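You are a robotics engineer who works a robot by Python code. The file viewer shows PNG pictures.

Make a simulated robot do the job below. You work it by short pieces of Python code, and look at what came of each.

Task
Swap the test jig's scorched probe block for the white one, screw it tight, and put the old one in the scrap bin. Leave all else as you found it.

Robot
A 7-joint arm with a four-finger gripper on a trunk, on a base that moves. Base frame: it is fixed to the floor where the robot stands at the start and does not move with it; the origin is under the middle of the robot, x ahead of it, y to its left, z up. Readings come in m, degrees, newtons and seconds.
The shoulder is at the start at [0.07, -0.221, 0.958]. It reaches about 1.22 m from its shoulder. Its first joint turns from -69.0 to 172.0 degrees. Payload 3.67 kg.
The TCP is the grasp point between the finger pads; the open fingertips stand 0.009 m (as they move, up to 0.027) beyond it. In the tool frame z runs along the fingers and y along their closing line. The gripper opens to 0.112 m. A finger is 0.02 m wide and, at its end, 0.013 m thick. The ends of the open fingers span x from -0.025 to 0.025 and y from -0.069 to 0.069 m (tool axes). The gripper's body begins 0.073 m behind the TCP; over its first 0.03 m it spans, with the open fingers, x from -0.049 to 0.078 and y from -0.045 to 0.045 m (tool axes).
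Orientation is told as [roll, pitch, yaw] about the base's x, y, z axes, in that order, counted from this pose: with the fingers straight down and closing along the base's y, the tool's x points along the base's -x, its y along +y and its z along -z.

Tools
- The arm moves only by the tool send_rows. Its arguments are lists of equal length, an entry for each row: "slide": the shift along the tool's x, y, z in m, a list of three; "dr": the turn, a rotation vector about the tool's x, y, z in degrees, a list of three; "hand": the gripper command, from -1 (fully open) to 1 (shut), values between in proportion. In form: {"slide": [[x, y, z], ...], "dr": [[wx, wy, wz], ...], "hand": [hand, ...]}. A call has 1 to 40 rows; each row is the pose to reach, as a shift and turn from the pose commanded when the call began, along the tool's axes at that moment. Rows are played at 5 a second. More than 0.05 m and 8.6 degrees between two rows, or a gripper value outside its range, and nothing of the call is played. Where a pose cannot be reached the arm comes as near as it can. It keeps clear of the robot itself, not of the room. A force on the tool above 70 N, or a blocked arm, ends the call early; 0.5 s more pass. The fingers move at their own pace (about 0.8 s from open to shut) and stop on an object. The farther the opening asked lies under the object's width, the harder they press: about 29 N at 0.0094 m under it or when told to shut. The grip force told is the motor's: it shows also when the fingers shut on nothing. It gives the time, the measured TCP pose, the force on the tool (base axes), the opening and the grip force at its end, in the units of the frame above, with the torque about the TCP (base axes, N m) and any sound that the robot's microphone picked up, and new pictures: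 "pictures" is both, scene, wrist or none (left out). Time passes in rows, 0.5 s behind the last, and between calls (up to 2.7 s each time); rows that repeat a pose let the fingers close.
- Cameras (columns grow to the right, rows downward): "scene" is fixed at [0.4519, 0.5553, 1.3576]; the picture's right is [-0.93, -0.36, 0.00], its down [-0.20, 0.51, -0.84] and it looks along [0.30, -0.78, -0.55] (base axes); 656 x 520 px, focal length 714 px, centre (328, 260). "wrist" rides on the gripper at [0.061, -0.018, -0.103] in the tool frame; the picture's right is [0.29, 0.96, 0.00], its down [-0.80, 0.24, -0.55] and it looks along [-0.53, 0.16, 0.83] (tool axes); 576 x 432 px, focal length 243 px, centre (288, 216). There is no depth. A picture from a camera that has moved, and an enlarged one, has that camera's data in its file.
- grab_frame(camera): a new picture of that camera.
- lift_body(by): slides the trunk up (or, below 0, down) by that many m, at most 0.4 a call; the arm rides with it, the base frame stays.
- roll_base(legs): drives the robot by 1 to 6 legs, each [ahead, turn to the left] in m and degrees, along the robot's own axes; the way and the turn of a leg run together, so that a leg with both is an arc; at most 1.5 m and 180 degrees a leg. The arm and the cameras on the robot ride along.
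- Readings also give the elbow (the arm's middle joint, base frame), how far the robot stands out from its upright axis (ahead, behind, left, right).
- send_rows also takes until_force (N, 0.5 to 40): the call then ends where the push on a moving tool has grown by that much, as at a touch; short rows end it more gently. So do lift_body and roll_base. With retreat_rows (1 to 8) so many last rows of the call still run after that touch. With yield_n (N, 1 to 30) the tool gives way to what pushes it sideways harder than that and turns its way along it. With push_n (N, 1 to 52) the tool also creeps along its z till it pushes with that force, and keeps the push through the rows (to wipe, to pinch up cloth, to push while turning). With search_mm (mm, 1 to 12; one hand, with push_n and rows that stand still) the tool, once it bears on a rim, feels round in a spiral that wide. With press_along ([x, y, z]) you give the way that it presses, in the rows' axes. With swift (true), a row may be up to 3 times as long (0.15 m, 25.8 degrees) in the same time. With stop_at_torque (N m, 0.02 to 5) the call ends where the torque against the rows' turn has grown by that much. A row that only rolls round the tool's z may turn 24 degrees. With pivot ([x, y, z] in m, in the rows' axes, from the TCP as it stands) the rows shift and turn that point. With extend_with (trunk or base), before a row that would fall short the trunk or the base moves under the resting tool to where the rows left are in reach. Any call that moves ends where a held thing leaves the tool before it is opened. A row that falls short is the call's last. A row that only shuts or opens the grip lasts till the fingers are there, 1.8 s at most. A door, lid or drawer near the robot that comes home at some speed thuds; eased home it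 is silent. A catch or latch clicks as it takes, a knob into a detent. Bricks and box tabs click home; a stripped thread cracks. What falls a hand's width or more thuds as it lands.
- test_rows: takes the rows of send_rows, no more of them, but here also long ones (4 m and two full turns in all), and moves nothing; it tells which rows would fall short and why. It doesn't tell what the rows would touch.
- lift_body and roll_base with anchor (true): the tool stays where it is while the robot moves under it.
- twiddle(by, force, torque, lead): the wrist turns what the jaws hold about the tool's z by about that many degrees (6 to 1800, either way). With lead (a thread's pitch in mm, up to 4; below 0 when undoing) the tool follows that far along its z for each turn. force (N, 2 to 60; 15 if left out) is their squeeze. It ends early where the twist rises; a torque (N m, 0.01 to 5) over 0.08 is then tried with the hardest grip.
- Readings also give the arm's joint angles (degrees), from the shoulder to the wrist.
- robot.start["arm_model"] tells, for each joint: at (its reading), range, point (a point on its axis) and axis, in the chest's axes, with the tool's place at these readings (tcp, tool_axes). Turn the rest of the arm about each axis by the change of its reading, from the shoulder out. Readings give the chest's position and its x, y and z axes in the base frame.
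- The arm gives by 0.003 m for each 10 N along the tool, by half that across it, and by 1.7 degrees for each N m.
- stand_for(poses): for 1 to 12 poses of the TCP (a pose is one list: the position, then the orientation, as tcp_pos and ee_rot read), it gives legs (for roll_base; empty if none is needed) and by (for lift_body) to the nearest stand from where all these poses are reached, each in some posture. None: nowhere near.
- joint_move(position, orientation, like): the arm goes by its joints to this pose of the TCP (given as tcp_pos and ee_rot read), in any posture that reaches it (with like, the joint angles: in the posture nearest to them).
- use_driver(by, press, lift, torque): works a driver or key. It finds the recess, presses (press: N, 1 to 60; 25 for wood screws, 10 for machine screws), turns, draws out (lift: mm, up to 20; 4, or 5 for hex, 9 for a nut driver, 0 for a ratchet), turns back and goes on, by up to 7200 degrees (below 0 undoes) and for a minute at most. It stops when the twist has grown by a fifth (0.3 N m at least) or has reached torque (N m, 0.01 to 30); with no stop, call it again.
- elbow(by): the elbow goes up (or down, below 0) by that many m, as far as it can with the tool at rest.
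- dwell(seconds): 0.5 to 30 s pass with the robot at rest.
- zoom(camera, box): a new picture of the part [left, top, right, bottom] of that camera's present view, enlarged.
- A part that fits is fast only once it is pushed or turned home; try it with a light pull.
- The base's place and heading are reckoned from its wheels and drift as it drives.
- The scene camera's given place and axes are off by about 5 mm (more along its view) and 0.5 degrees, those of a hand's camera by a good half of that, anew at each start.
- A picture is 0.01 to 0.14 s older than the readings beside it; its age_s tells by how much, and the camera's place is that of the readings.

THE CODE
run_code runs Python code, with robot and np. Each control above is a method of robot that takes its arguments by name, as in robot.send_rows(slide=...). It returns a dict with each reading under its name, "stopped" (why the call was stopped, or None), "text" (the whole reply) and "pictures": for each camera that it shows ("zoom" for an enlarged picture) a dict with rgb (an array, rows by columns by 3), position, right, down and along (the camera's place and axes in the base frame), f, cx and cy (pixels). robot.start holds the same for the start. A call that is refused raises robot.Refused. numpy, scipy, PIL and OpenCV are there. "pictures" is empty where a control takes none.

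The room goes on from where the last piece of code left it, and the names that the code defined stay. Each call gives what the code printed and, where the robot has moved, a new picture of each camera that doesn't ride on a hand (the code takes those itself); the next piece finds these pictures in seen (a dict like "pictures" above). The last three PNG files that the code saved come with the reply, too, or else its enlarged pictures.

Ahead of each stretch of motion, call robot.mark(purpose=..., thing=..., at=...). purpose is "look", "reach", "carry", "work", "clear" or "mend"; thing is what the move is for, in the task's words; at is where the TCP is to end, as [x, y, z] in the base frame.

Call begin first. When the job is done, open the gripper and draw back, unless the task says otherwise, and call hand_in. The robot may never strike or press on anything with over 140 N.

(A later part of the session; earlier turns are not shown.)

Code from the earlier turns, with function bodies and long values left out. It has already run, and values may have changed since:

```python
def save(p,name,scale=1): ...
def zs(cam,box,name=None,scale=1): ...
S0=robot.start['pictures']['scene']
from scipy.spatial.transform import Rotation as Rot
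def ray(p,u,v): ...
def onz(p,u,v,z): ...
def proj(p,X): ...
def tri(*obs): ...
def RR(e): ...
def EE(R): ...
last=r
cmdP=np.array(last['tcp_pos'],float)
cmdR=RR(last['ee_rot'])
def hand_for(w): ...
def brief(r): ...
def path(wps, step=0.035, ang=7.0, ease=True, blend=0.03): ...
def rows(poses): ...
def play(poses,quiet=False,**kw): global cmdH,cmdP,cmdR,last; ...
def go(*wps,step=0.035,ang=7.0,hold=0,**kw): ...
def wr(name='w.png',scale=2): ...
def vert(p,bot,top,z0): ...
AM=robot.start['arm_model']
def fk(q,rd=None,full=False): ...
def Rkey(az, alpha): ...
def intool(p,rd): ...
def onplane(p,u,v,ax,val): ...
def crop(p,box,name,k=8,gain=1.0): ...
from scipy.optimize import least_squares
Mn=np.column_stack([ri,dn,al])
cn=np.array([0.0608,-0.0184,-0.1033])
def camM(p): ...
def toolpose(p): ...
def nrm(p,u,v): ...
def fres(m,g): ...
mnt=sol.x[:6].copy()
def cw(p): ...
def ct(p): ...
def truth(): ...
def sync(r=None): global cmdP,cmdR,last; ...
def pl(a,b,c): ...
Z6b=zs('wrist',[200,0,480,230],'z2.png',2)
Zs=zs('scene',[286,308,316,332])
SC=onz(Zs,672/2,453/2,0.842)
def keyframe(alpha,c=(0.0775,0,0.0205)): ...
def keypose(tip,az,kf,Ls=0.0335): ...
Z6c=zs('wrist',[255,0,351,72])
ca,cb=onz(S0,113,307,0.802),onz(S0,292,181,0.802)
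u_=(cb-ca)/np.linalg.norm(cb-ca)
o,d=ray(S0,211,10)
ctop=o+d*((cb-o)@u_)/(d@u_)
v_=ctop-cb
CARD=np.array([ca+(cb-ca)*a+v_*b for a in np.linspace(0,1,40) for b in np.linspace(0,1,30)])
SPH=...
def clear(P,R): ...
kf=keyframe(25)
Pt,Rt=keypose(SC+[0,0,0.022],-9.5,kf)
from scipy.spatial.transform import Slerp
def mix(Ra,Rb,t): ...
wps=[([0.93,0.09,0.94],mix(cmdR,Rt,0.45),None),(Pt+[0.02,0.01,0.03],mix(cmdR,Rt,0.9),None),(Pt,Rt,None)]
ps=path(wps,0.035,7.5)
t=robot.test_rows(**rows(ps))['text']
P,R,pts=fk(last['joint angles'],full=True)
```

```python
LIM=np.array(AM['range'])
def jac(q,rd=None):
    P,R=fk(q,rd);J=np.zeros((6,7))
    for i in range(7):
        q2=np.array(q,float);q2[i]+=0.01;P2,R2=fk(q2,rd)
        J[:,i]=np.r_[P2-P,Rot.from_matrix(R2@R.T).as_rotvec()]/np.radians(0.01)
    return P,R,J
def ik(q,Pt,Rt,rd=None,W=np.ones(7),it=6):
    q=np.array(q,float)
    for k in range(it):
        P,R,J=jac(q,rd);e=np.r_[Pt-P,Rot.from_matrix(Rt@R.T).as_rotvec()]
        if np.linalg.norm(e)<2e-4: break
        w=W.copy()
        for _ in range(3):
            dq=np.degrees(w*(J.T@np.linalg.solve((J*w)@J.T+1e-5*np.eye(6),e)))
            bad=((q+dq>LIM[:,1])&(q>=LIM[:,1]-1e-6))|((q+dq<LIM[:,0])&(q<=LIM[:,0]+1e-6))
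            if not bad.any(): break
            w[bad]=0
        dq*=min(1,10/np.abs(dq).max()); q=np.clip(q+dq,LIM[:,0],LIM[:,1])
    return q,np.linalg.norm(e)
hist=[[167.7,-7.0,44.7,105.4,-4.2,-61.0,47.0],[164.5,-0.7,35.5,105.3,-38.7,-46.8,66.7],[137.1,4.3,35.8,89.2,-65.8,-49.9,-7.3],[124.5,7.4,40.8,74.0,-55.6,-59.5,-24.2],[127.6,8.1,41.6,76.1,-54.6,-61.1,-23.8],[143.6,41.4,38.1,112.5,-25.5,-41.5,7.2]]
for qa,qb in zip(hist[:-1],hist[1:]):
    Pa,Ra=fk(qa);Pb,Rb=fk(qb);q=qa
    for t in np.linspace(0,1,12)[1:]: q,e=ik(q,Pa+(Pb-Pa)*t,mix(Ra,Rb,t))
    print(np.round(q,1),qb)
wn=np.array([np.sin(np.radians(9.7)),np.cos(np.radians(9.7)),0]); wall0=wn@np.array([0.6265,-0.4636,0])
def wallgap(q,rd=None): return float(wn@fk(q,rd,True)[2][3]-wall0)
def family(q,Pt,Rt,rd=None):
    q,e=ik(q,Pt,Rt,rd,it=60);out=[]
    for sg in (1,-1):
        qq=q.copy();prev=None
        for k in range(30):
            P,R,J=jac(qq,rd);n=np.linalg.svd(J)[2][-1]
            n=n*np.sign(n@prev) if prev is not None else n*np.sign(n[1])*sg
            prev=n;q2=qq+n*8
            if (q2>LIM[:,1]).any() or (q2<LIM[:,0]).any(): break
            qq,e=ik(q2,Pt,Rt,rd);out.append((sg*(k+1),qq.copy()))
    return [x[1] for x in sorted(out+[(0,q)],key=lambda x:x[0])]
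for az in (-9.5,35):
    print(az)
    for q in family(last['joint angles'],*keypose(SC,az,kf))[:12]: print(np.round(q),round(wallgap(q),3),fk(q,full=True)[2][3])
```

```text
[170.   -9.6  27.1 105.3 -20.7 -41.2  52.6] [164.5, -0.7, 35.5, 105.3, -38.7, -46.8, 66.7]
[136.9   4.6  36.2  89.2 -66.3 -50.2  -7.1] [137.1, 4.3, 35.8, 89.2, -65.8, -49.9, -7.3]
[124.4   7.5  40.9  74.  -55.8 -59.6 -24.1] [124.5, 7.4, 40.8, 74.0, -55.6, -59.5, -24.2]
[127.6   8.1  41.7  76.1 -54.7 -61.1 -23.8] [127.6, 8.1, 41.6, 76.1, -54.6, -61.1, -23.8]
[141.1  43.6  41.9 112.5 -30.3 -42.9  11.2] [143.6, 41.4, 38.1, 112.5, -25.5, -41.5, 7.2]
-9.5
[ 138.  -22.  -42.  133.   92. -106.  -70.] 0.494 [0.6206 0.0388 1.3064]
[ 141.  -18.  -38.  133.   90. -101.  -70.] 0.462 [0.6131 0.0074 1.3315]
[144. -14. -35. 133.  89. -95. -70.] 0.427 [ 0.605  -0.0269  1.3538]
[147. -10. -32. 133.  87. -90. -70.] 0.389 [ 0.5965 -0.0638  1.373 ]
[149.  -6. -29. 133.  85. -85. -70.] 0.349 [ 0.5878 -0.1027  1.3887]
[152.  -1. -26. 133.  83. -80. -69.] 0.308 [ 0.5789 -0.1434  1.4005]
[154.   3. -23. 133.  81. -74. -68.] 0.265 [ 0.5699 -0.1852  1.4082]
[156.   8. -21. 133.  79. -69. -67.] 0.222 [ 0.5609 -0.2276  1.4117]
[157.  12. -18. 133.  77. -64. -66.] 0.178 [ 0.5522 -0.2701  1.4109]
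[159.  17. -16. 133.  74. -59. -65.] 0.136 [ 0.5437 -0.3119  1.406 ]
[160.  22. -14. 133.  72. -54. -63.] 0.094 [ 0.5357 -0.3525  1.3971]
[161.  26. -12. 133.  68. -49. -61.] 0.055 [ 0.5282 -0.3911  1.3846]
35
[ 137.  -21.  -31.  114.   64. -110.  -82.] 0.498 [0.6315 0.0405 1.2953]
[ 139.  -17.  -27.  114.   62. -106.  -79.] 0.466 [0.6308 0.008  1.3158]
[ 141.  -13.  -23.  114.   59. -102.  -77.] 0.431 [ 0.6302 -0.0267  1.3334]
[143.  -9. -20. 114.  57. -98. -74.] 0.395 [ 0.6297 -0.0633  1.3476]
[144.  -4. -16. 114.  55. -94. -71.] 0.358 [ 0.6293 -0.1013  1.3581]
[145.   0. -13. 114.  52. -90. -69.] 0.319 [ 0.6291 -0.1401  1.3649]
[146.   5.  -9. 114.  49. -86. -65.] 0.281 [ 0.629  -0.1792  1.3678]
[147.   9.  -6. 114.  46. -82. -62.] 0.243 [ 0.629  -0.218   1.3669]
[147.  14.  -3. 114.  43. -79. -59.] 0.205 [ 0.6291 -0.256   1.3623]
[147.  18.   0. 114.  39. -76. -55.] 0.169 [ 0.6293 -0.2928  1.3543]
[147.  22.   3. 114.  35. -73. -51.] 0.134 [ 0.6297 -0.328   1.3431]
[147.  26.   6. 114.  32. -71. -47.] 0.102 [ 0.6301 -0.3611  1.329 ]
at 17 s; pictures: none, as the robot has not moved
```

```python
def sim(ps,q=None,rd=None):
    q=last['joint angles'] if q is None else q;Q=[];es=[]
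    for P,R,H in ps: q,e=ik(q,P,R,rd);Q.append(q);es.append(e)
    Q=np.array(Q)
    return dict(q=np.round(Q[-1]),wall=round(min(wallgap(x,rd) for x in Q),3),margin=np.round(np.minimum(Q-LIM[:,0],LIM[:,1]-Q).min(0)),err=round(max(es),4),card=round(min(clear(P,R)[0] for P,R,H in ps),3),dq=round(np.abs(np.diff(Q,axis=0)).max(),1) if len(Q)>1 else 0)
wps=[(Pt+[0.02,0.01,0.02],mix(cmdR,Rt,0.85),None),(Pt,Rt,None)]
ps=path(wps,0.03,6)
for q in family(last['joint angles'],cmdP,cmdR)[:14:2]: print(np.round(q),fk(q,full=True)[2][3],sim(ps,q))
robot.mark(purpose='mend',thing='elbow off the wall, hex key held',at=list(cmdP))
r=robot.elbow(by=0.08);print(r['text']);sync(r)
```

```text
[154. -21. -19. 112.  70. -73. -69.] [0.519  0.0281 1.382 ] {'q': array([154.,  -2., -26., 133.,  82., -80., -66.]), 'wall': 0.304, 'margin': array([ 15.,   3., 121.,  11.,  82.,  35., 103.]), 'err': np.float64(0.0001), 'card': np.float64(0.117), 'dq': np.float64(2.6)}
[156. -13. -12. 112.  63. -65. -66.] [ 0.5225 -0.0397  1.4087] {'q': array([158.,   7., -21., 133.,  78., -69., -64.]), 'wall': 0.219, 'margin': array([ 11.,  11., 126.,  11.,  86.,  46., 107.]), 'err': np.float64(0.0001), 'card': np.float64(0.117), 'dq': np.float64(2.6)}
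[157.  -5.  -5. 112.  55. -57. -60.] [ 0.5294 -0.1088  1.4227] {'q': array([162.,  17., -16., 133.,  73., -59., -61.]), 'wall': 0.128, 'margin': array([  8.,  19., 131.,  11.,  91.,  56., 111.]), 'err': np.float64(0.0001), 'card': np.float64(0.117), 'dq': np.float64(2.7)}
[158.   3.   0. 112.  47. -51. -54.] [ 0.539  -0.1746  1.4247] {'q': array([164.,  28., -11., 133.,  65., -48., -56.]), 'wall': 0.037, 'margin': array([  6.,  27., 136.,  11.,  99.,  65., 116.]), 'err': np.float64(0.0001), 'card': np.float64(0.117), 'dq': np.float64(3.0)}
[157.  10.   6. 112.  37. -46. -46.] [ 0.5501 -0.2338  1.417 ] {'q': array([166.,  38.,  -7., 133.,  56., -38., -48.]), 'wall': -0.043, 'margin': array([  4.,  34., 140.,  11., 108.,  70., 124.]), 'err': np.float64(0.0002), 'card': np.float64(0.117), 'dq': np.float64(3.5)}
[156.  16.  11. 112.  27. -42. -38.] [ 0.5619 -0.2855  1.4024] {'q': array([167.,  47.,  -3., 133.,  44., -31., -37.]), 'wall': -0.102, 'margin': array([  3.,  40., 137.,  11., 120.,  73., 134.]), 'err': np.float64(0.0002), 'card': np.float64(0.117), 'dq': np.float64(3.8)}
[155.  22.  16. 112.  16. -40. -29.] [ 0.5738 -0.3303  1.383 ] {'q': array([168.,  53.,   0., 133.,  31., -27., -25.]), 'wall': -0.14, 'margin': array([  2.,  46., 132.,  11., 133.,  76., 143.]), 'err': np.float64(0.0002), 'card': np.float64(0.117), 'dq': np.float64(3.9)}
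time_s: 18.0
tcp_pos: [0.8919, 0.038, 0.9367]
ee_rot: [33.7, -17.1, 25.9]
ft_force: [-0.2, -0.3, -0.4]
wrist_torque: [0.02, 0.0, -0.01]
opening: 0.0053
grip_force: 27.1
joint angles: [152.1, 29.5, 22.8, 112.5, 0.8, -38.3, -15.4]
elbow: [0.5916, -0.3846, 1.3518]
trunk travel left (down, up): [-0.406, 0.434]
robot x, y, heading: [0.1965, 0.0181, 10.7]
stands out: [0.73, 0.28, 0.3, 0.557]
chest position: [0.1977, 0.018, 0.9583]
chest axes: [[0.9837, 0.1796, 0.0], [-0.1796, 0.9837, -0.0003], [-0.0001, 0.0003, 1.0]]
stops so far: 1
at 18 s; pictures: scene
```

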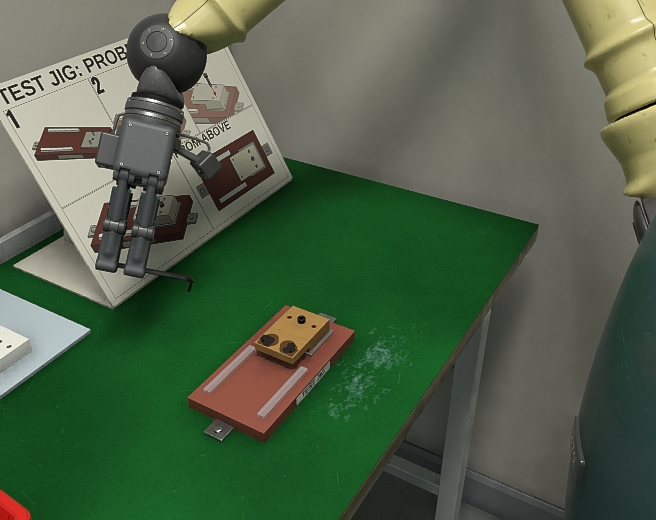

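```python
def jcheck(qb,n=12,tip=None):
    qa=np.array(last['joint angles'],float);out=[]
    for t in np.linspace(0,1,n):
        q=qa+(qb-qa)*t;P,R=fk(q);out.append([*P,wallgap(q),*clear(P,R),*(P+R@(tip if tip is not None else np.zeros(3)))])
    return np.array(out)
qb,e=ik([156,5,-22,133,80,-72,-67],Pt,Rt,it=30);print(qb,e)
o=jcheck(qb,tip=kf[0]+0.0335*kf[2]);print(o)
if o[:,3].min()>0.05 and o[:,4].min()>0.04 and o[:,8].min()>0.858:
    robot.mark(purpose='carry',thing='hex key',at=list(Pt))
    r=robot.joint_move(position=Pt.tolist(),orientation=EE(Rt).tolist(),like=qb.tolist());brief(r);sync(r);print(r['elbow'],cmdP,Pt)
    W7=wr()
    Zs7=zs('scene',[200,220,360,347],'z1.png',2)
```

```text
[157.0544   4.6775 -22.6569 132.9616  78.9667 -72.5863 -64.9288] 3.267570020586487e-08
[[ 0.8911  0.039   0.9374  0.0736  0.1171  0.9034  0.8389  0.0071  0.8711]
 [ 0.8654  0.028   0.9132  0.0892  0.1195  0.8792  0.8066 -0.0048  0.8532]
 [ 0.8415  0.017   0.8951  0.1048  0.123   0.8612  0.7768 -0.0151  0.8412]
 [ 0.8204  0.0064  0.8826  0.1205  0.119   0.8488  0.7504 -0.0235  0.8342]
 [ 0.8028 -0.0035  0.8748  0.1361  0.117   0.8412  0.7283 -0.0297  0.8313]
 [ 0.7892 -0.0128  0.871   0.1518  0.1174  0.8377  0.711  -0.0338  0.8315]
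 [ 0.7801 -0.0218  0.8707  0.1674  0.1201  0.8376  0.6991 -0.0363  0.8339]
 [ 0.7755 -0.0311  0.8731  0.183   0.1252  0.8403  0.6928 -0.0379  0.8379]
 [ 0.7753 -0.0414  0.878   0.1986  0.1328  0.8453  0.6923 -0.0394  0.843 ]
 [ 0.779  -0.0534  0.8851  0.2142  0.1429  0.8526  0.6972 -0.0419  0.849 ]
 [ 0.7859 -0.0679  0.8944  0.2298  0.1554  0.8621  0.7072 -0.0465  0.8559]
 [ 0.795  -0.0853  0.9062  0.2454  0.1642  0.8741  0.7216 -0.0542  0.864 ]]
at 18 s; pictures: none, as the robot has not moved
```

```python
Pu=Pt+[0.01,0,0.055]
qb,e=ik([156,2,-25,133,80,-72,-67],Pu,Rt,it=30);print(qb,e)
o=jcheck(qb,tip=kf[0]+0.0335*kf[2]);print(o)
near=o[o[:,6]<0.775]
if o[:,3].min()>0.05 and o[:,4].min()>0.04 and near[:,8].min()>0.853 and o[:,8].min()>0.84:
    robot.mark(purpose='carry',thing='hex key',at=list(Pt))
    r=robot.joint_move(position=Pu.tolist(),orientation=EE(Rt).tolist(),like=qb.tolist());brief(r);sync(r);print(r['elbow'],cmdP,Pt)
    ps=path([(Pt,Rt,None)],0.025);print(sim(ps))
    if not r['stopped'] and sim(ps)['wall']>0.08: play(ps)
    W7=wr()
    Zs7=zs('scene',[200,220,360,347],'z1.png',2)
```

```text
[161.3372   0.9    -24.2798 130.6664  77.3634 -76.3552 -57.557 ] 6.610880780482051e-05
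[[ 0.8911  0.039   0.9374  0.0736  0.1171  0.9034  0.8389  0.0071  0.8711]
 [ 0.8663  0.0275  0.9167  0.091   0.1209  0.8828  0.8073 -0.0054  0.8571]
 [ 0.8437  0.0159  0.9023  0.1085  0.1259  0.8684  0.7785 -0.0165  0.849 ]
 [ 0.8239  0.0047  0.8935  0.126   0.1242  0.8597  0.7534 -0.0254  0.846 ]
 [ 0.8076 -0.0057  0.8896  0.1435  0.1237  0.856   0.7326 -0.032   0.8472]
 [ 0.7955 -0.0154  0.8901  0.1609  0.1254  0.8566  0.7167 -0.0365  0.8516]
 [ 0.7877 -0.0246  0.8942  0.1783  0.1294  0.8609  0.7062 -0.0391  0.8585]
 [ 0.7843 -0.0339  0.9016  0.1957  0.1359  0.8685  0.7012 -0.0406  0.8673]
 [ 0.785  -0.0439  0.9119  0.213   0.145   0.8791  0.7016 -0.0419  0.8777]
 [ 0.7893 -0.0554  0.9252  0.2303  0.1567  0.8927  0.7073 -0.0439  0.8896]
 [ 0.7963 -0.0691  0.9416  0.2475  0.1711  0.9092  0.7176 -0.0477  0.9033]
 [ 0.805  -0.0853  0.9612  0.2647  0.182   0.9291  0.7316 -0.0542  0.919 ]]
at 18 s; pictures: none, as the robot has not moved
```

```python
Pu=Pt+[0.02,0,0.08]
qb,e=ik([158,-1,-25,133,80,-78,-60],Pu,Rt,it=30);print(qb,e)
o=jcheck(qb,tip=kf[0]+0.0335*kf[2]);print(o[:,8].min())
if o[:,3].min()>0.05 and o[:,4].min()>0.04 and o[:,8].min()>0.851:
    robot.mark(purpose='carry',thing='hex key',at=list(Pt))
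    r=robot.joint_move(position=Pu.tolist(),orientation=EE(Rt).tolist(),like=qb.tolist());brief(r);sync(r);print(r['elbow'],cmdP,Pt)
    ps=path([(Pt,Rt,None)],0.025);print(sim(ps))
    if not r['stopped'] and sim(ps)['wall']>0.08: play(ps)
    W7=wr()
    Zs7=zs('scene',[200,220,360,347],'z1.png',2)
```

```text
[161.8477  -2.1615 -25.8855 128.6827  77.6673 -79.9702 -54.4594] 5.017613100782331e-05
0.8494505241215166
at 18 s; pictures: none, as the robot has not moved
```

```python
robot.mark(purpose='carry',thing='hex key',at=list(Pt))
r=robot.joint_move(position=Pu.tolist(),orientation=EE(Rt).tolist(),like=qb.tolist());brief(r);sync(r);print(r['elbow'],cmdP,Pt)
ps=path([(Pt,Rt,None)],0.025);print(sim(ps))
if not r['stopped'] and sim(ps)['wall']>0.08: play(ps)
W7=wr()
Zs7=zs('scene',[200,220,360,347],'z1.png',2)
```

```text
{'time_s': 21.6, 'tcp_pos': [0.8147, -0.0852, 0.9866], 'ee_rot': [65.1, -0.1, -9.5], 'ft_force': [-0.6, -0.1, -0.4], 'wrist_torque': [-0.02, 0.02, 0.02], 'opening': 0.0053, 'grip_force': 27.4, 'joint angles': [161.5, -3.0, -26.3, 128.7, 78.1, -81.0, -54.8], 'stopped': None}
  > stops so far: 1
[0.4982, -0.1398, 1.4409] [ 0.8155 -0.0859  0.9863] [ 0.795  -0.0853  0.9062]
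{'q': array([155.,  -0., -25., 133.,  81., -78., -66.]), 'wall': 0.289, 'margin': array([  9.,  20., 121.,  11.,  83.,  34., 106.]), 'err': np.float64(0.0001), 'card': np.float64(0.164), 'dq': np.float64(2.8)}
{'time_s': 23.3, 'tcp_pos': [0.7935, -0.0849, 0.9046], 'ee_rot': [64.9, 0.0, -9.7], 'ft_force': [0.2, 1.6, 0.0], 'wrist_torque': [-0.02, -0.02, 0.01], 'opening': 0.0053, 'grip_force': 28.2, 'joint angles': [155.1, 0.0, -25.1, 133.1, 81.3, -77.6, -65.9], 'stopped': None}
  > joints allow a turn about the tool's z of: [230.0, -110.0]
  > stops so far: 1
at 23 s; pictures: scene, w.png, z1.png
```

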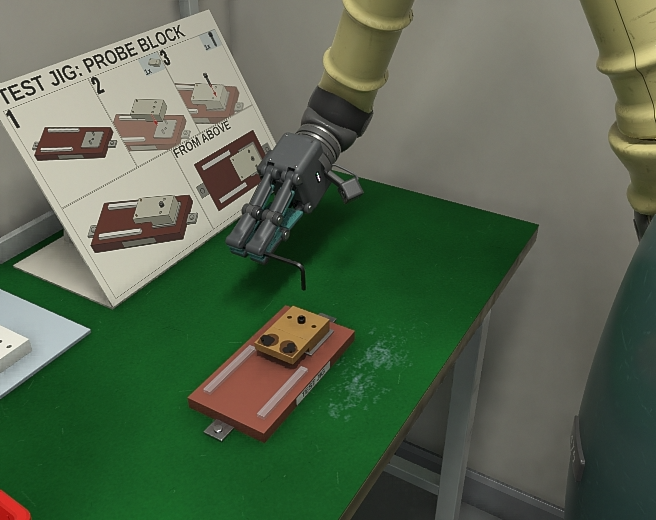

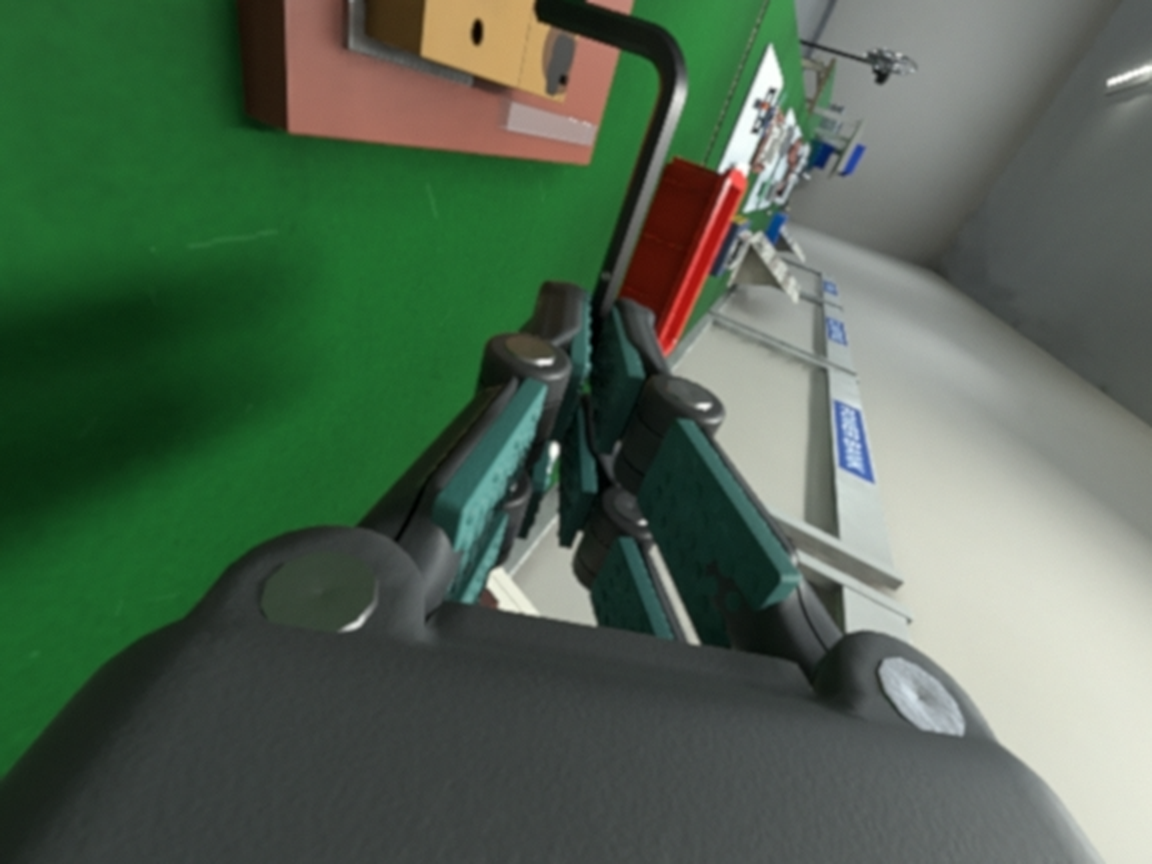

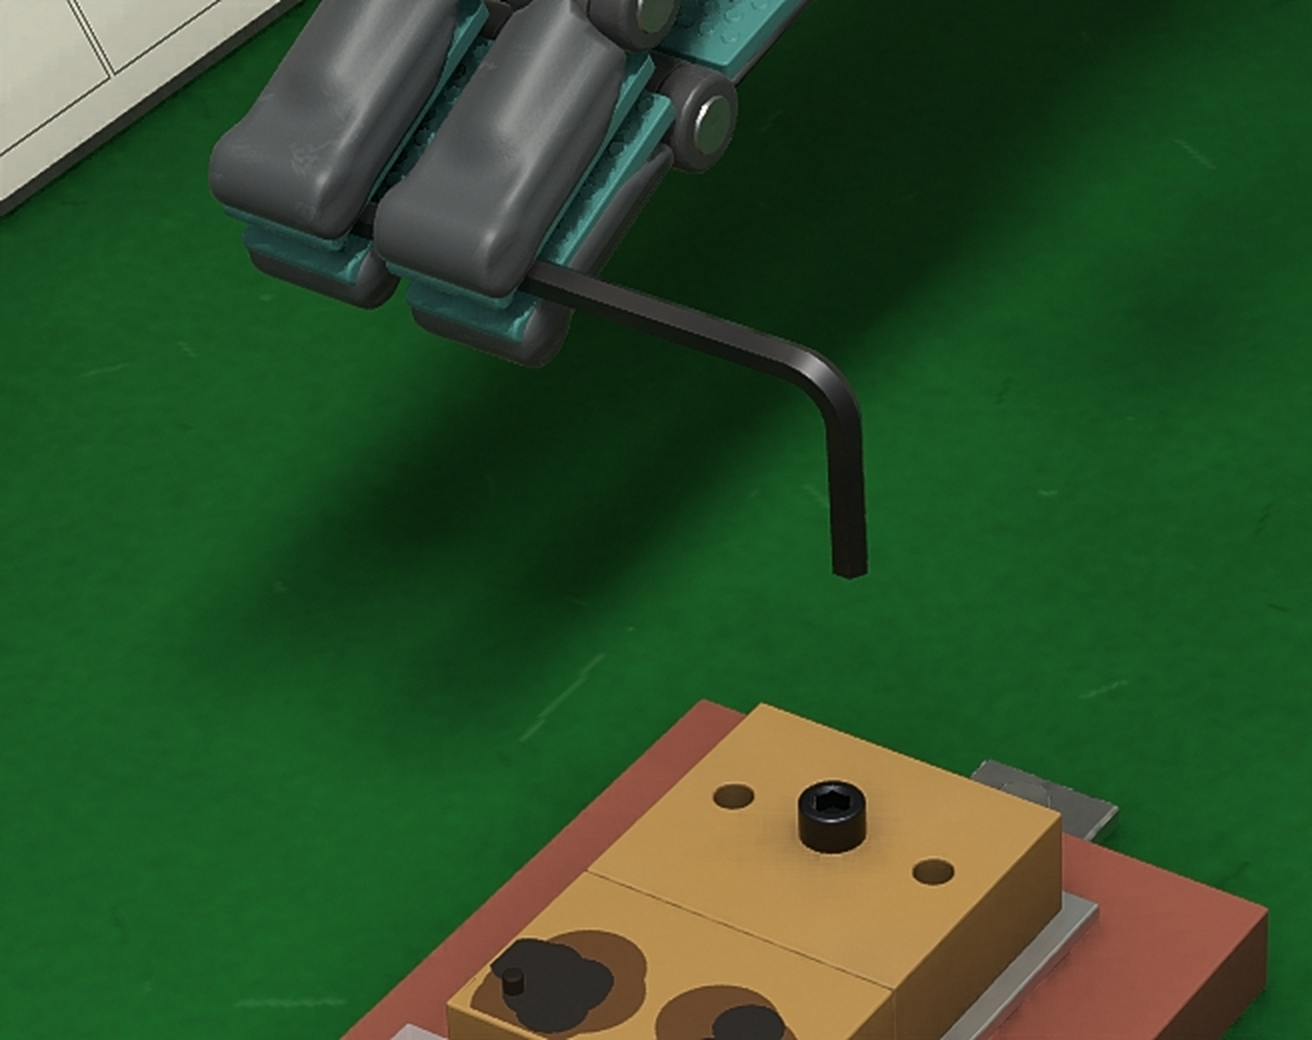

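```python
Za=zs('wrist',[165,0,301,102],'z1.png',2)
Zk=zs('wrist',[255,0,351,72]);crop(Zk,(0,0,576,432),'z2.png',2,1.6)
Zs7k=zs('scene',[255,240,325,296]);crop(Zs7k,(0,0,656,520),'z3.png',2,2)
```

```text
at 23 s; pictures: z1.png, z2.png, z3.png
```

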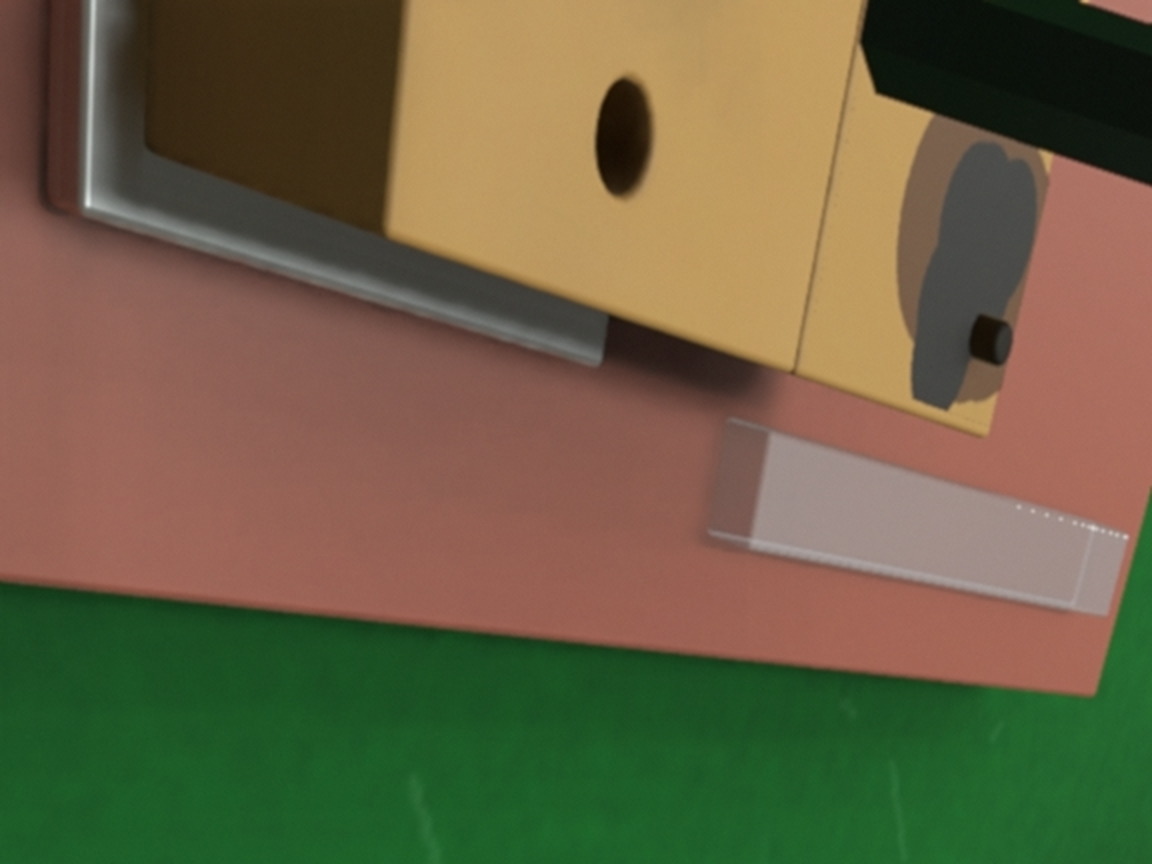

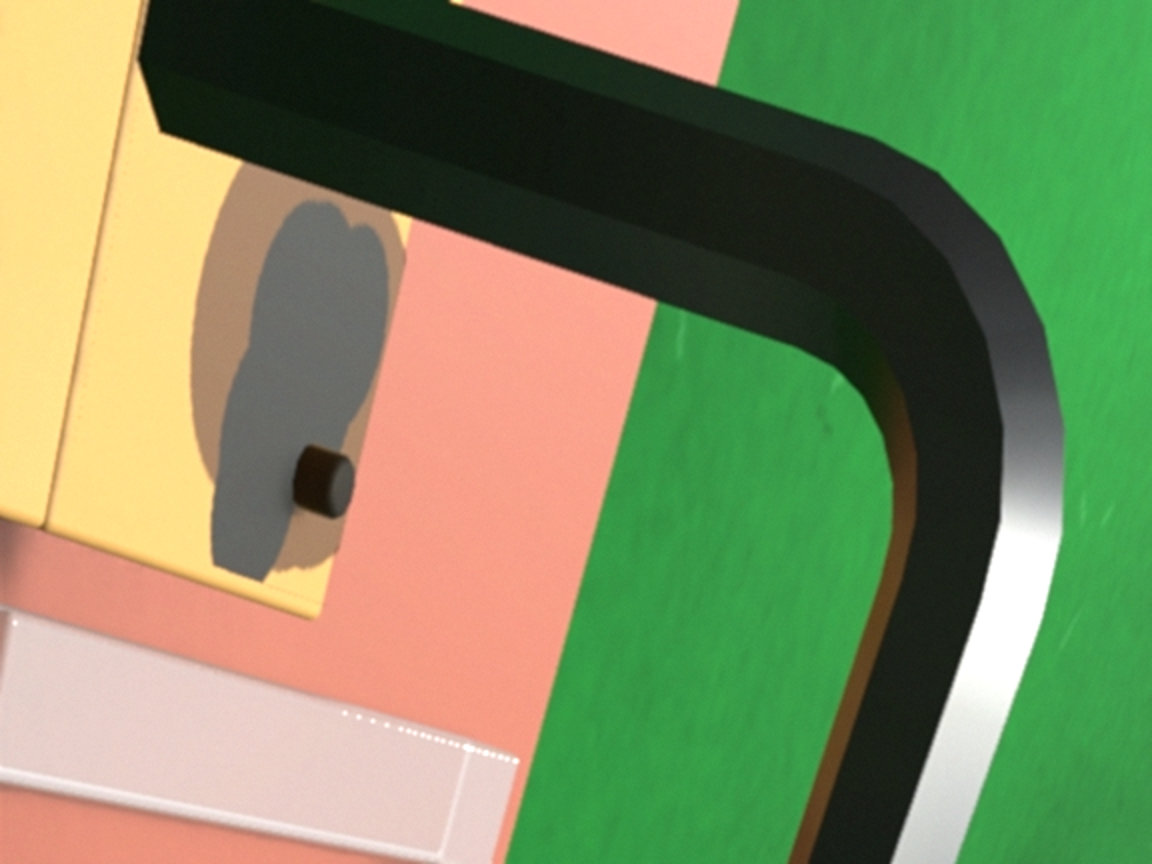

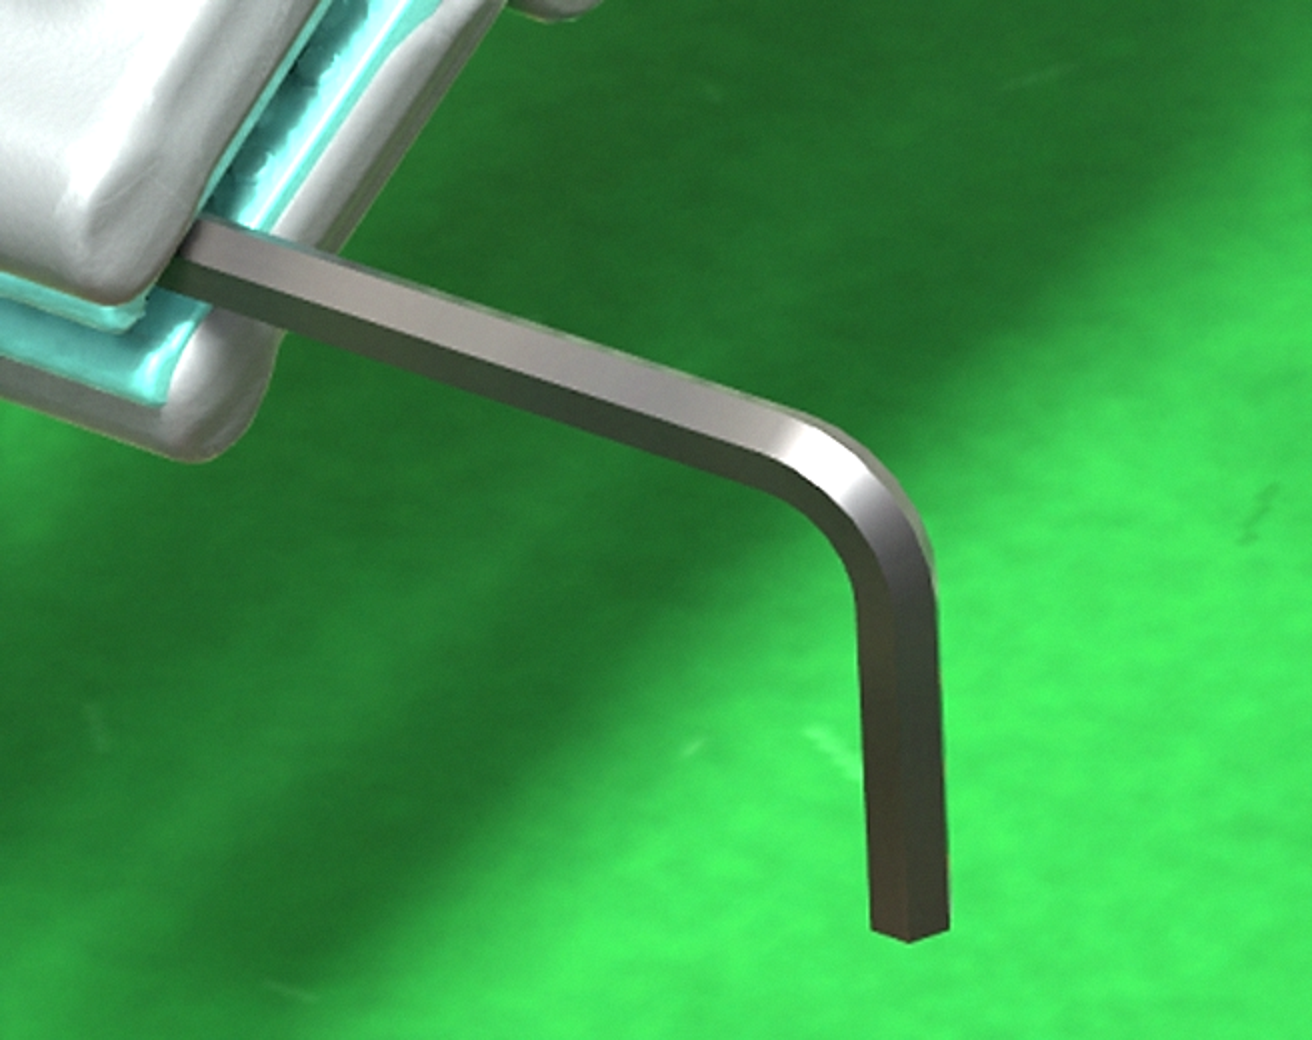

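```python
Zc=zs('wrist',[110,0,330,165],'z1.png',2)
Zj=zs('scene',[180,295,365,445],'z2.png',2)
Zb=zs('scene',[248,298,340,371],'z3.png',2)
```

```text
at 23 s; pictures: z1.png, z2.png, z3.png
```

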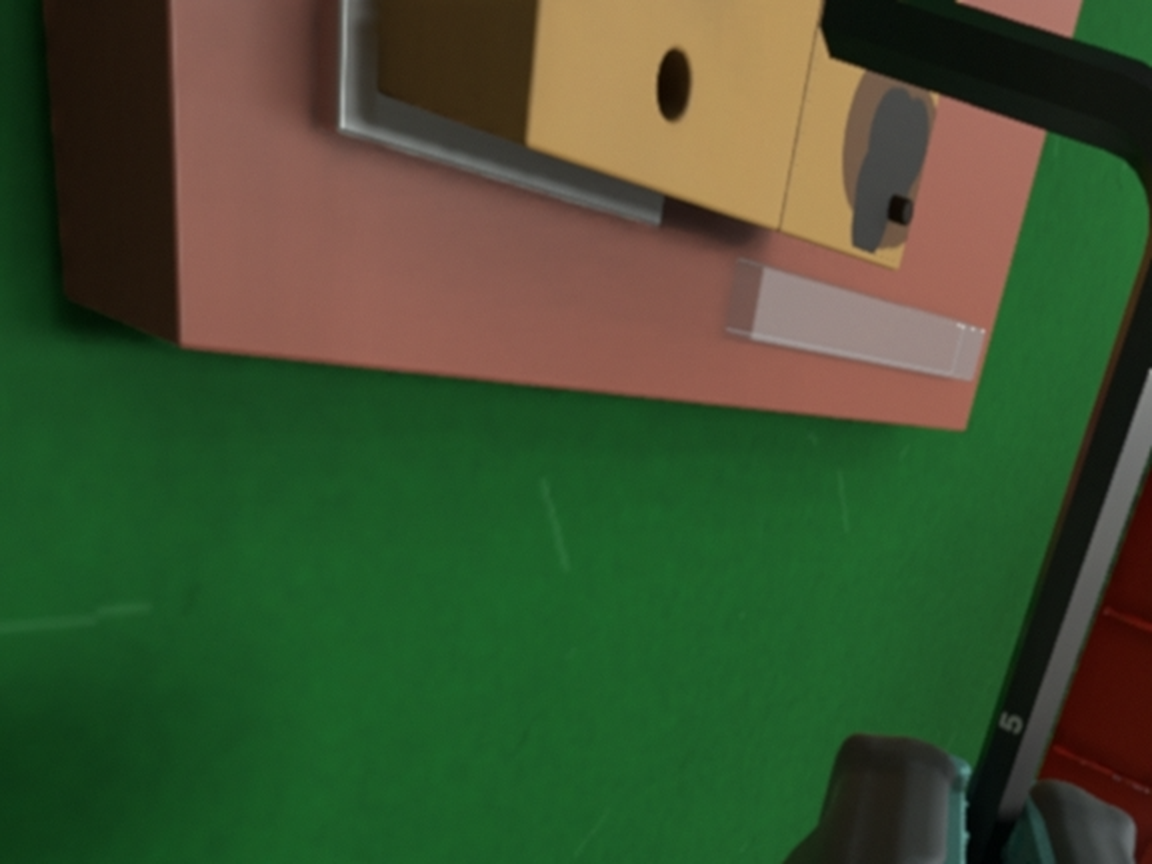

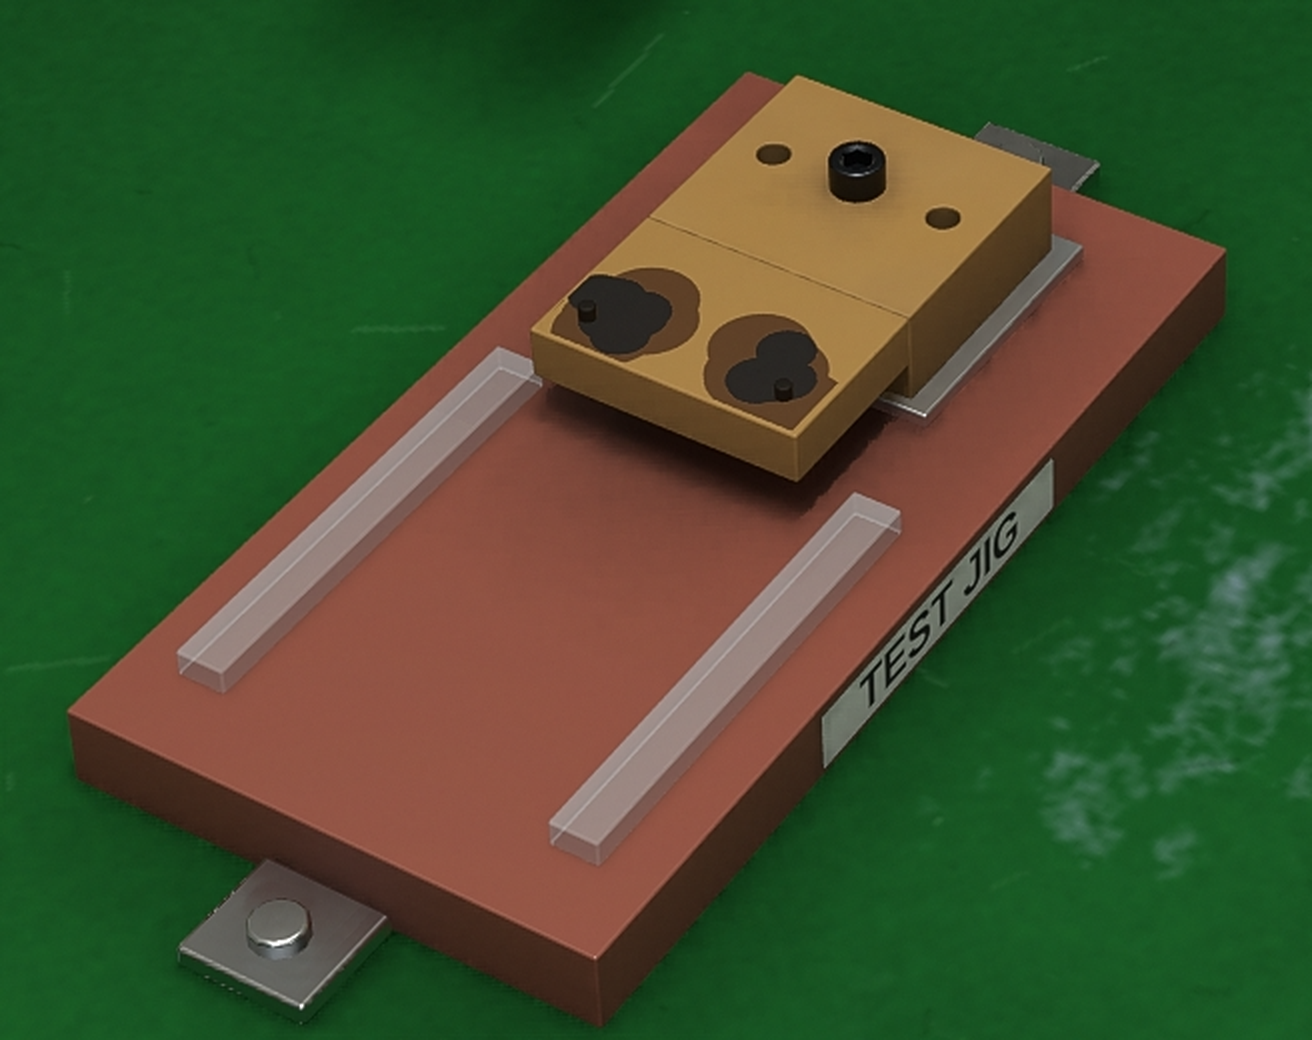

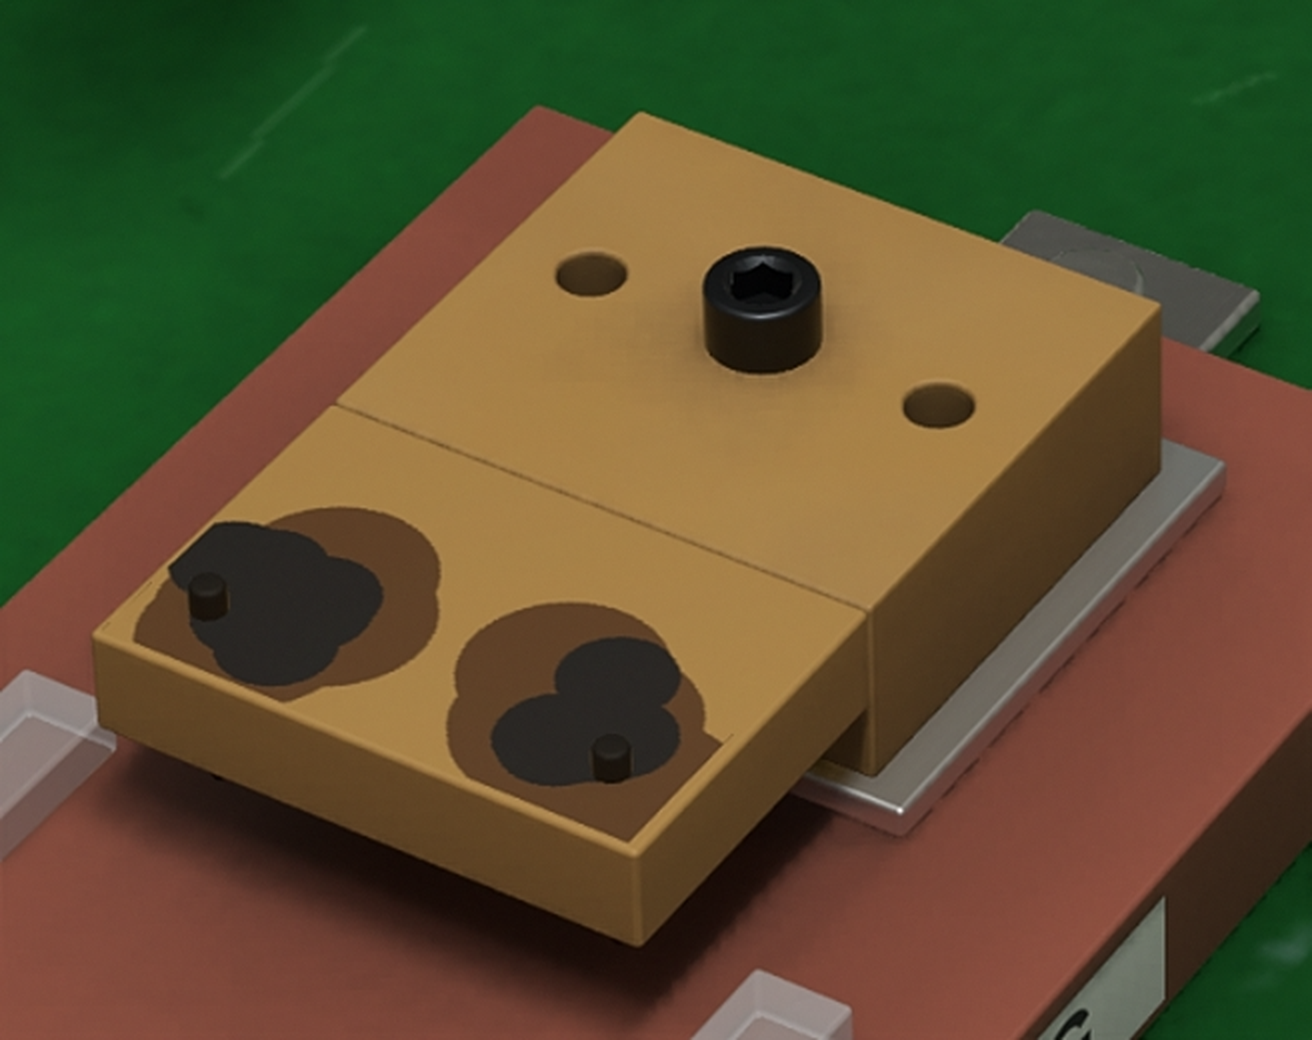

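```python
def Rz(a): return Rot.from_euler('z',a,degrees=True).as_matrix()
def rv(v): return Rot.from_rotvec(v).as_matrix()
DN=['yb','ys','yf','hx','hb','bw','by0','by1','bz','bz0','hs','px','py','pz']
D0=np.array([-0.021,0.025,0.059,0.017,0.018,0.05,-0.045,0.145,-0.02,-0.034,0.006,0.019,0.053,0.003])
def jp(D):
    yb,ys,yf,hx,hb,bw,by0,by1,bz,bz0,hs,px,py,pz=D;w=0.026
    return dict(Bfb=[w,yb,0],Bnb=[-w,yb,0],Bff=[w,yf,0],Bnf=[-w,yf,0],Bfs=[w,ys,0],Bns=[-w,ys,0],Hf=[hx,0,0],Hn=[-hx,0,0],Hm=[0,0,0],S=[0,0,hs],Bfb0=[w,yb,-hb],Bnb0=[-w,yb,-hb],Bns0=[-w,ys,-hb],
      Jfb=[bw,by0,bz],Jnb=[-bw,by0,bz],Jff=[bw,by1,bz],Jnf=[-bw,by1,bz],Jfb0=[bw,by0,bz0],Jnf0=[-bw,by1,bz0],Jff0=[bw,by1,bz0],Jnb0=[-bw,by0,bz0],Pf=[px,py,pz],Pn=[-px,py,pz])
SO=[(Zb,'Bfb',640,110),(Zb,'Bnb',1162,301),(Zb,'Bff',92,635),(Zb,'Bnf',638,853),(Zb,'Bfs',336,403),(Zb,'Bns',868,612),(Zb,'Hf',591.5,273.5),(Zb,'Hn',939,404.5),(Zb,'S',762.5,282.5),(Zb,'Bnb0',1162,472),(Zb,'Bns0',872,779),(Zb,'Jfb',538,104),(Zb,'Pf',208,585),(Zb,'Pn',611,746),
 (Zj,'Jnb',1227,250),(Zj,'Jff',68,711),(Zj,'Jnf',598,959),(Zj,'Jnf0',601,1027),(Zj,'Jff0',77,779),(Zj,'Jnb0',1226,316)]
WO=[(Za,'Bfb',388,237),(Za,'Bfb0',145,149),(Za,'Hf',625,136),(Za,'Bfs',795,374),(Za,'Bff',989,437),(Za,'Jff',1097,696),(Za,'Pf',1003,343),(Zc,'Jfb',181,348),(Zc,'Jfb0',66,299)]
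def pj(c,M,X):
    d=M.T@(np.array(X)-c);return d[:2]/d[2]
def pres(c,M,obs,pts,sig=1.5):
    return np.concatenate([(pj(c,M,pts[n])-nrm(p,u/2,v/2))*p['f']*2/sig for p,n,u,v in obs])
def lres(c,M,A,B,p,u,v,sig=1.5):
    a,b=pj(c,M,A),pj(c,M,B);d=(b-a)/np.linalg.norm(b-a);e=nrm(p,u/2,v/2)-a
    return (d[0]*e[1]-d[1]*e[0])*p['f']*2/sig
rc=0.005/np.sqrt(3)
def keyres(c,M,tip,K,Ls,obs):
    # K columns: l (to free end), n, up
    l_,n_,u_=K.T;res=[]
    for p,kind,k,u,v in obs:
        a=np.radians(60*k)
        if kind=='tip': res+=list((pj(c,M,tip+rc*(np.cos(a)*l_+np.sin(a)*n_))-nrm(p,u/2,v/2))*p['f']*2/1.5)
        if kind=='s': A=tip+rc*(np.cos(a)*l_+np.sin(a)*n_);res.append(lres(c,M,A,A+u_*0.02,p,u,v))
        if kind=='l': A=tip+u_*Ls+rc*(np.cos(a)*u_+np.sin(a)*n_);res.append(lres(c,M,A,A+l_*0.04,p,u,v))
    return res
KS=[(Zs7k,'tip',1,871,930),(Zs7k,'tip',2,909,943),(Zs7k,'tip',3,950,929),(Zs7k,'s',1,857,620),(Zs7k,'s',3,939,620),(Zs7k,'l',3,290,331),(Zs7k,'l',3,755,488),(Zs7k,'l',2,200,264),(Zs7k,'l',2,760,452)]
KS=KS[:5]+[(Zs7k,'l',2,290,331),(Zs7k,'l',2,755,488),(Zs7k,'l',1,200,264),(Zs7k,'l',1,760,452)]
KW=[(Zk,'tip',0,160,131),(Zk,'tip',-1,139,60),(Zk,'s',0,795,346),(Zk,'s',3,452,0),(Zk,'s',3,873,137),(Zk,'s',-2,830,171),(Zk,'l',0,958,863),(Zk,'l',0,1040,625),(Zk,'l',3,788,863),(Zk,'l',-1,891,863),(Zk,'l',-2,808,863),(Zc,'l',0,1042,775)]
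RJ0=Rz(-9.7);OJ0=np.array([0.7216,-0.0542,0.836])
w7=cw(W7);Mm=rv(mnt[3:6])@Mn;cm=cn+mnt[:3]
def unpack(x):
    cs=RJ0.T@(S0['position']-OJ0)+x[0:3];Ms=rv(x[3:6])@RJ0.T@camM(S0)
    cwr=RJ0.T@(w7['position']-OJ0)+x[6:9];Mw=rv(x[9:12])@RJ0.T@camM(w7)
    return cs,Ms,cwr,Mw,x[12:15],rv(x[15:18]),x[18],x[19],x[20:]
def F(x):
    cs,Ms,cwr,Mw,tip,K,Ls,dyaw,D=unpack(x);pts=jp(D)
    Rt_=Mw@Mm.T;Pt_=cwr-Rt_@cm
    ya=[(Rt_.T@(tip+K[:,2]*Ls+K[:,0]*t-Pt_))[1]/0.0006 for t in (0.05,0.09)]
    return np.r_[pres(cs,Ms,SO,pts),pres(cwr,Mw,WO,pts),keyres(cs,Ms,tip,K,Ls,KS),keyres(cwr,Mw,tip,K,Ls,KW),(x[3:6]-[0,0,dyaw])/0.008,(x[9:12]-[0,0,dyaw])/0.005,ya]
sol=least_squares(F,np.r_[np.zeros(12),0,0,0.03,0,0,0,0.0335,0,D0],x_scale=0.001)
cs,Ms,cwr,Mw,tip,K,Ls,dyaw,DD=unpack(sol.x)
sd=np.sqrt(np.diag(np.linalg.inv(sol.jac.T@sol.jac)))
print(sol.cost,np.round(sol.fun,1));print(dict(zip(DN,np.round(DD,4))))
print('scene',sol.x[:3],np.degrees(sol.x[3:6]),'wrist',sol.x[6:9],np.degrees(sol.x[9:12]))
print('tip',tip,sd[12:15],'rot',np.degrees(sol.x[15:18]),np.degrees(sd[15:18]),Ls)
Rt_=Mw@Mm.T;Pt_=cwr-Rt_@cm
tipT=Rt_.T@(tip-Pt_);KT=Rt_.T@K;print(tipT,tipT+KT[:,2]*Ls,KT)
```

```text
31.657676778822005 [-0.4  0.8 -0.   1.8 -0.  -1.5 -0.9  0.6 -1.6 -0.4  0.5 -0.9  1.1  0.4
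 -0.3  0.   0.1 -0.   0.3 -1.4  0.5  0.5 -0.6  0.3  0.6  0.2  0.7  0.6
 -0.1 -0.5 -0.4 -0.4 -1.  -0.1  0.5  0.8  0.6 -0.3 -0.4 -1.1  0.  -0.
 -0.5 -0.3  0.   0.8  0.4 -0.7 -0.1  0.2 -0.4 -0.2  0.8  0.  -0.1  0.4
 -0.1 -0.2  0.4 -0.3  0.5 -0.  -0.1  0.3 -0.5  1.1  0.3 -0.5  0.5 -0.3
  0.6  1.1 -0.9 -0.   0.1 -1.1  0.6  1.4 -1.7 -0.4  1.1  1.6  0.9 -4.4
  1.1  0.1  1.   0.1 -0.7 -0.6  0.9  0.7]
{'yb': np.float64(-0.0208), 'ys': np.float64(0.0251), 'yf': np.float64(0.0591), 'hx': np.float64(0.017), 'hb': np.float64(0.0178), 'bw': np.float64(0.0502), 'by0': np.float64(-0.0399), 'by1': np.float64(0.1505), 'bz': np.float64(-0.0211), 'bz0': np.float64(-0.0359), 'hs': np.float64(0.0059), 'px': np.float64(0.0193), 'py': np.float64(0.0521), 'pz': np.float64(0.0028)}
scene [ 0.0001 -0.0029  0.0061] [ 0.489   0.0621 -0.0424] wrist [ 0.0078 -0.02   -0.0006] [ 0.0214 -0.1966 -0.6813]
tip [ 0.0103 -0.0222  0.0297] [0.0001 0.0001 0.0001] rot [-0.7328  0.3457 -0.0887] [0.25   0.1268 0.202 ] 0.03323714933348657
[ 0.0772 -0.0296  0.0317] [0.077  0.0006 0.018 ] [[-0.9999  0.0095 -0.0066]
 [-0.0021  0.4129  0.9108]
 [ 0.0113  0.9107 -0.4129]]
at 23 s; pictures: none, as the robot has not moved
```

```python
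PTS=jp(DD);CS,MS=cs.copy(),Ms.copy()
sync()
RJ=cmdR@Rt_.T;OJ=cmdP-RJ@Pt_;print(OJ,Rot.from_matrix(RJ).as_euler('xyz',degrees=True))
def keyto(tipJ,az):
    R=RJ@Rz(az)@KT.T;return OJ+RJ@np.array(tipJ)-R@tipT,R
P1,R1=keyto([0,0,0.014],0);P2,R2=keyto([0,0,0.009],0)
robot.mark(purpose='reach',thing='screw, with the hex key',at=list(P2))
go((P1,R1,None),(P2,R2,None),step=0.012)
W8=wr(None)
Za=zs('wrist',[165,0,341,132],'z1.png',2)
Zs8=zs('scene',[270,280,334,331]);crop(Zs8,(0,0,656,520),'z2.png',2,1.6)
```

```text
[ 0.7153 -0.0331  0.8366] [-0.0202  0.1967 -9.0187]
{'time_s': 24.6, 'tcp_pos': [0.7885, -0.0612, 0.8852], 'ee_rot': [65.6, -0.1, -9.6], 'ft_force': [0.1, -0.4, -0.4], 'wrist_torque': [0.01, 0.0, 0.04], 'opening': 0.0053, 'grip_force': 27.4, 'joint angles': [153.2, -0.4, -22.2, 134.6, 85.0, -76.6, -69.1], 'stopped': None}
  > joints allow a turn about the tool's z of: [240.0, -100.0]
  > stops so far: 1
at 25 s; pictures: scene, z1.png, z2.png
```

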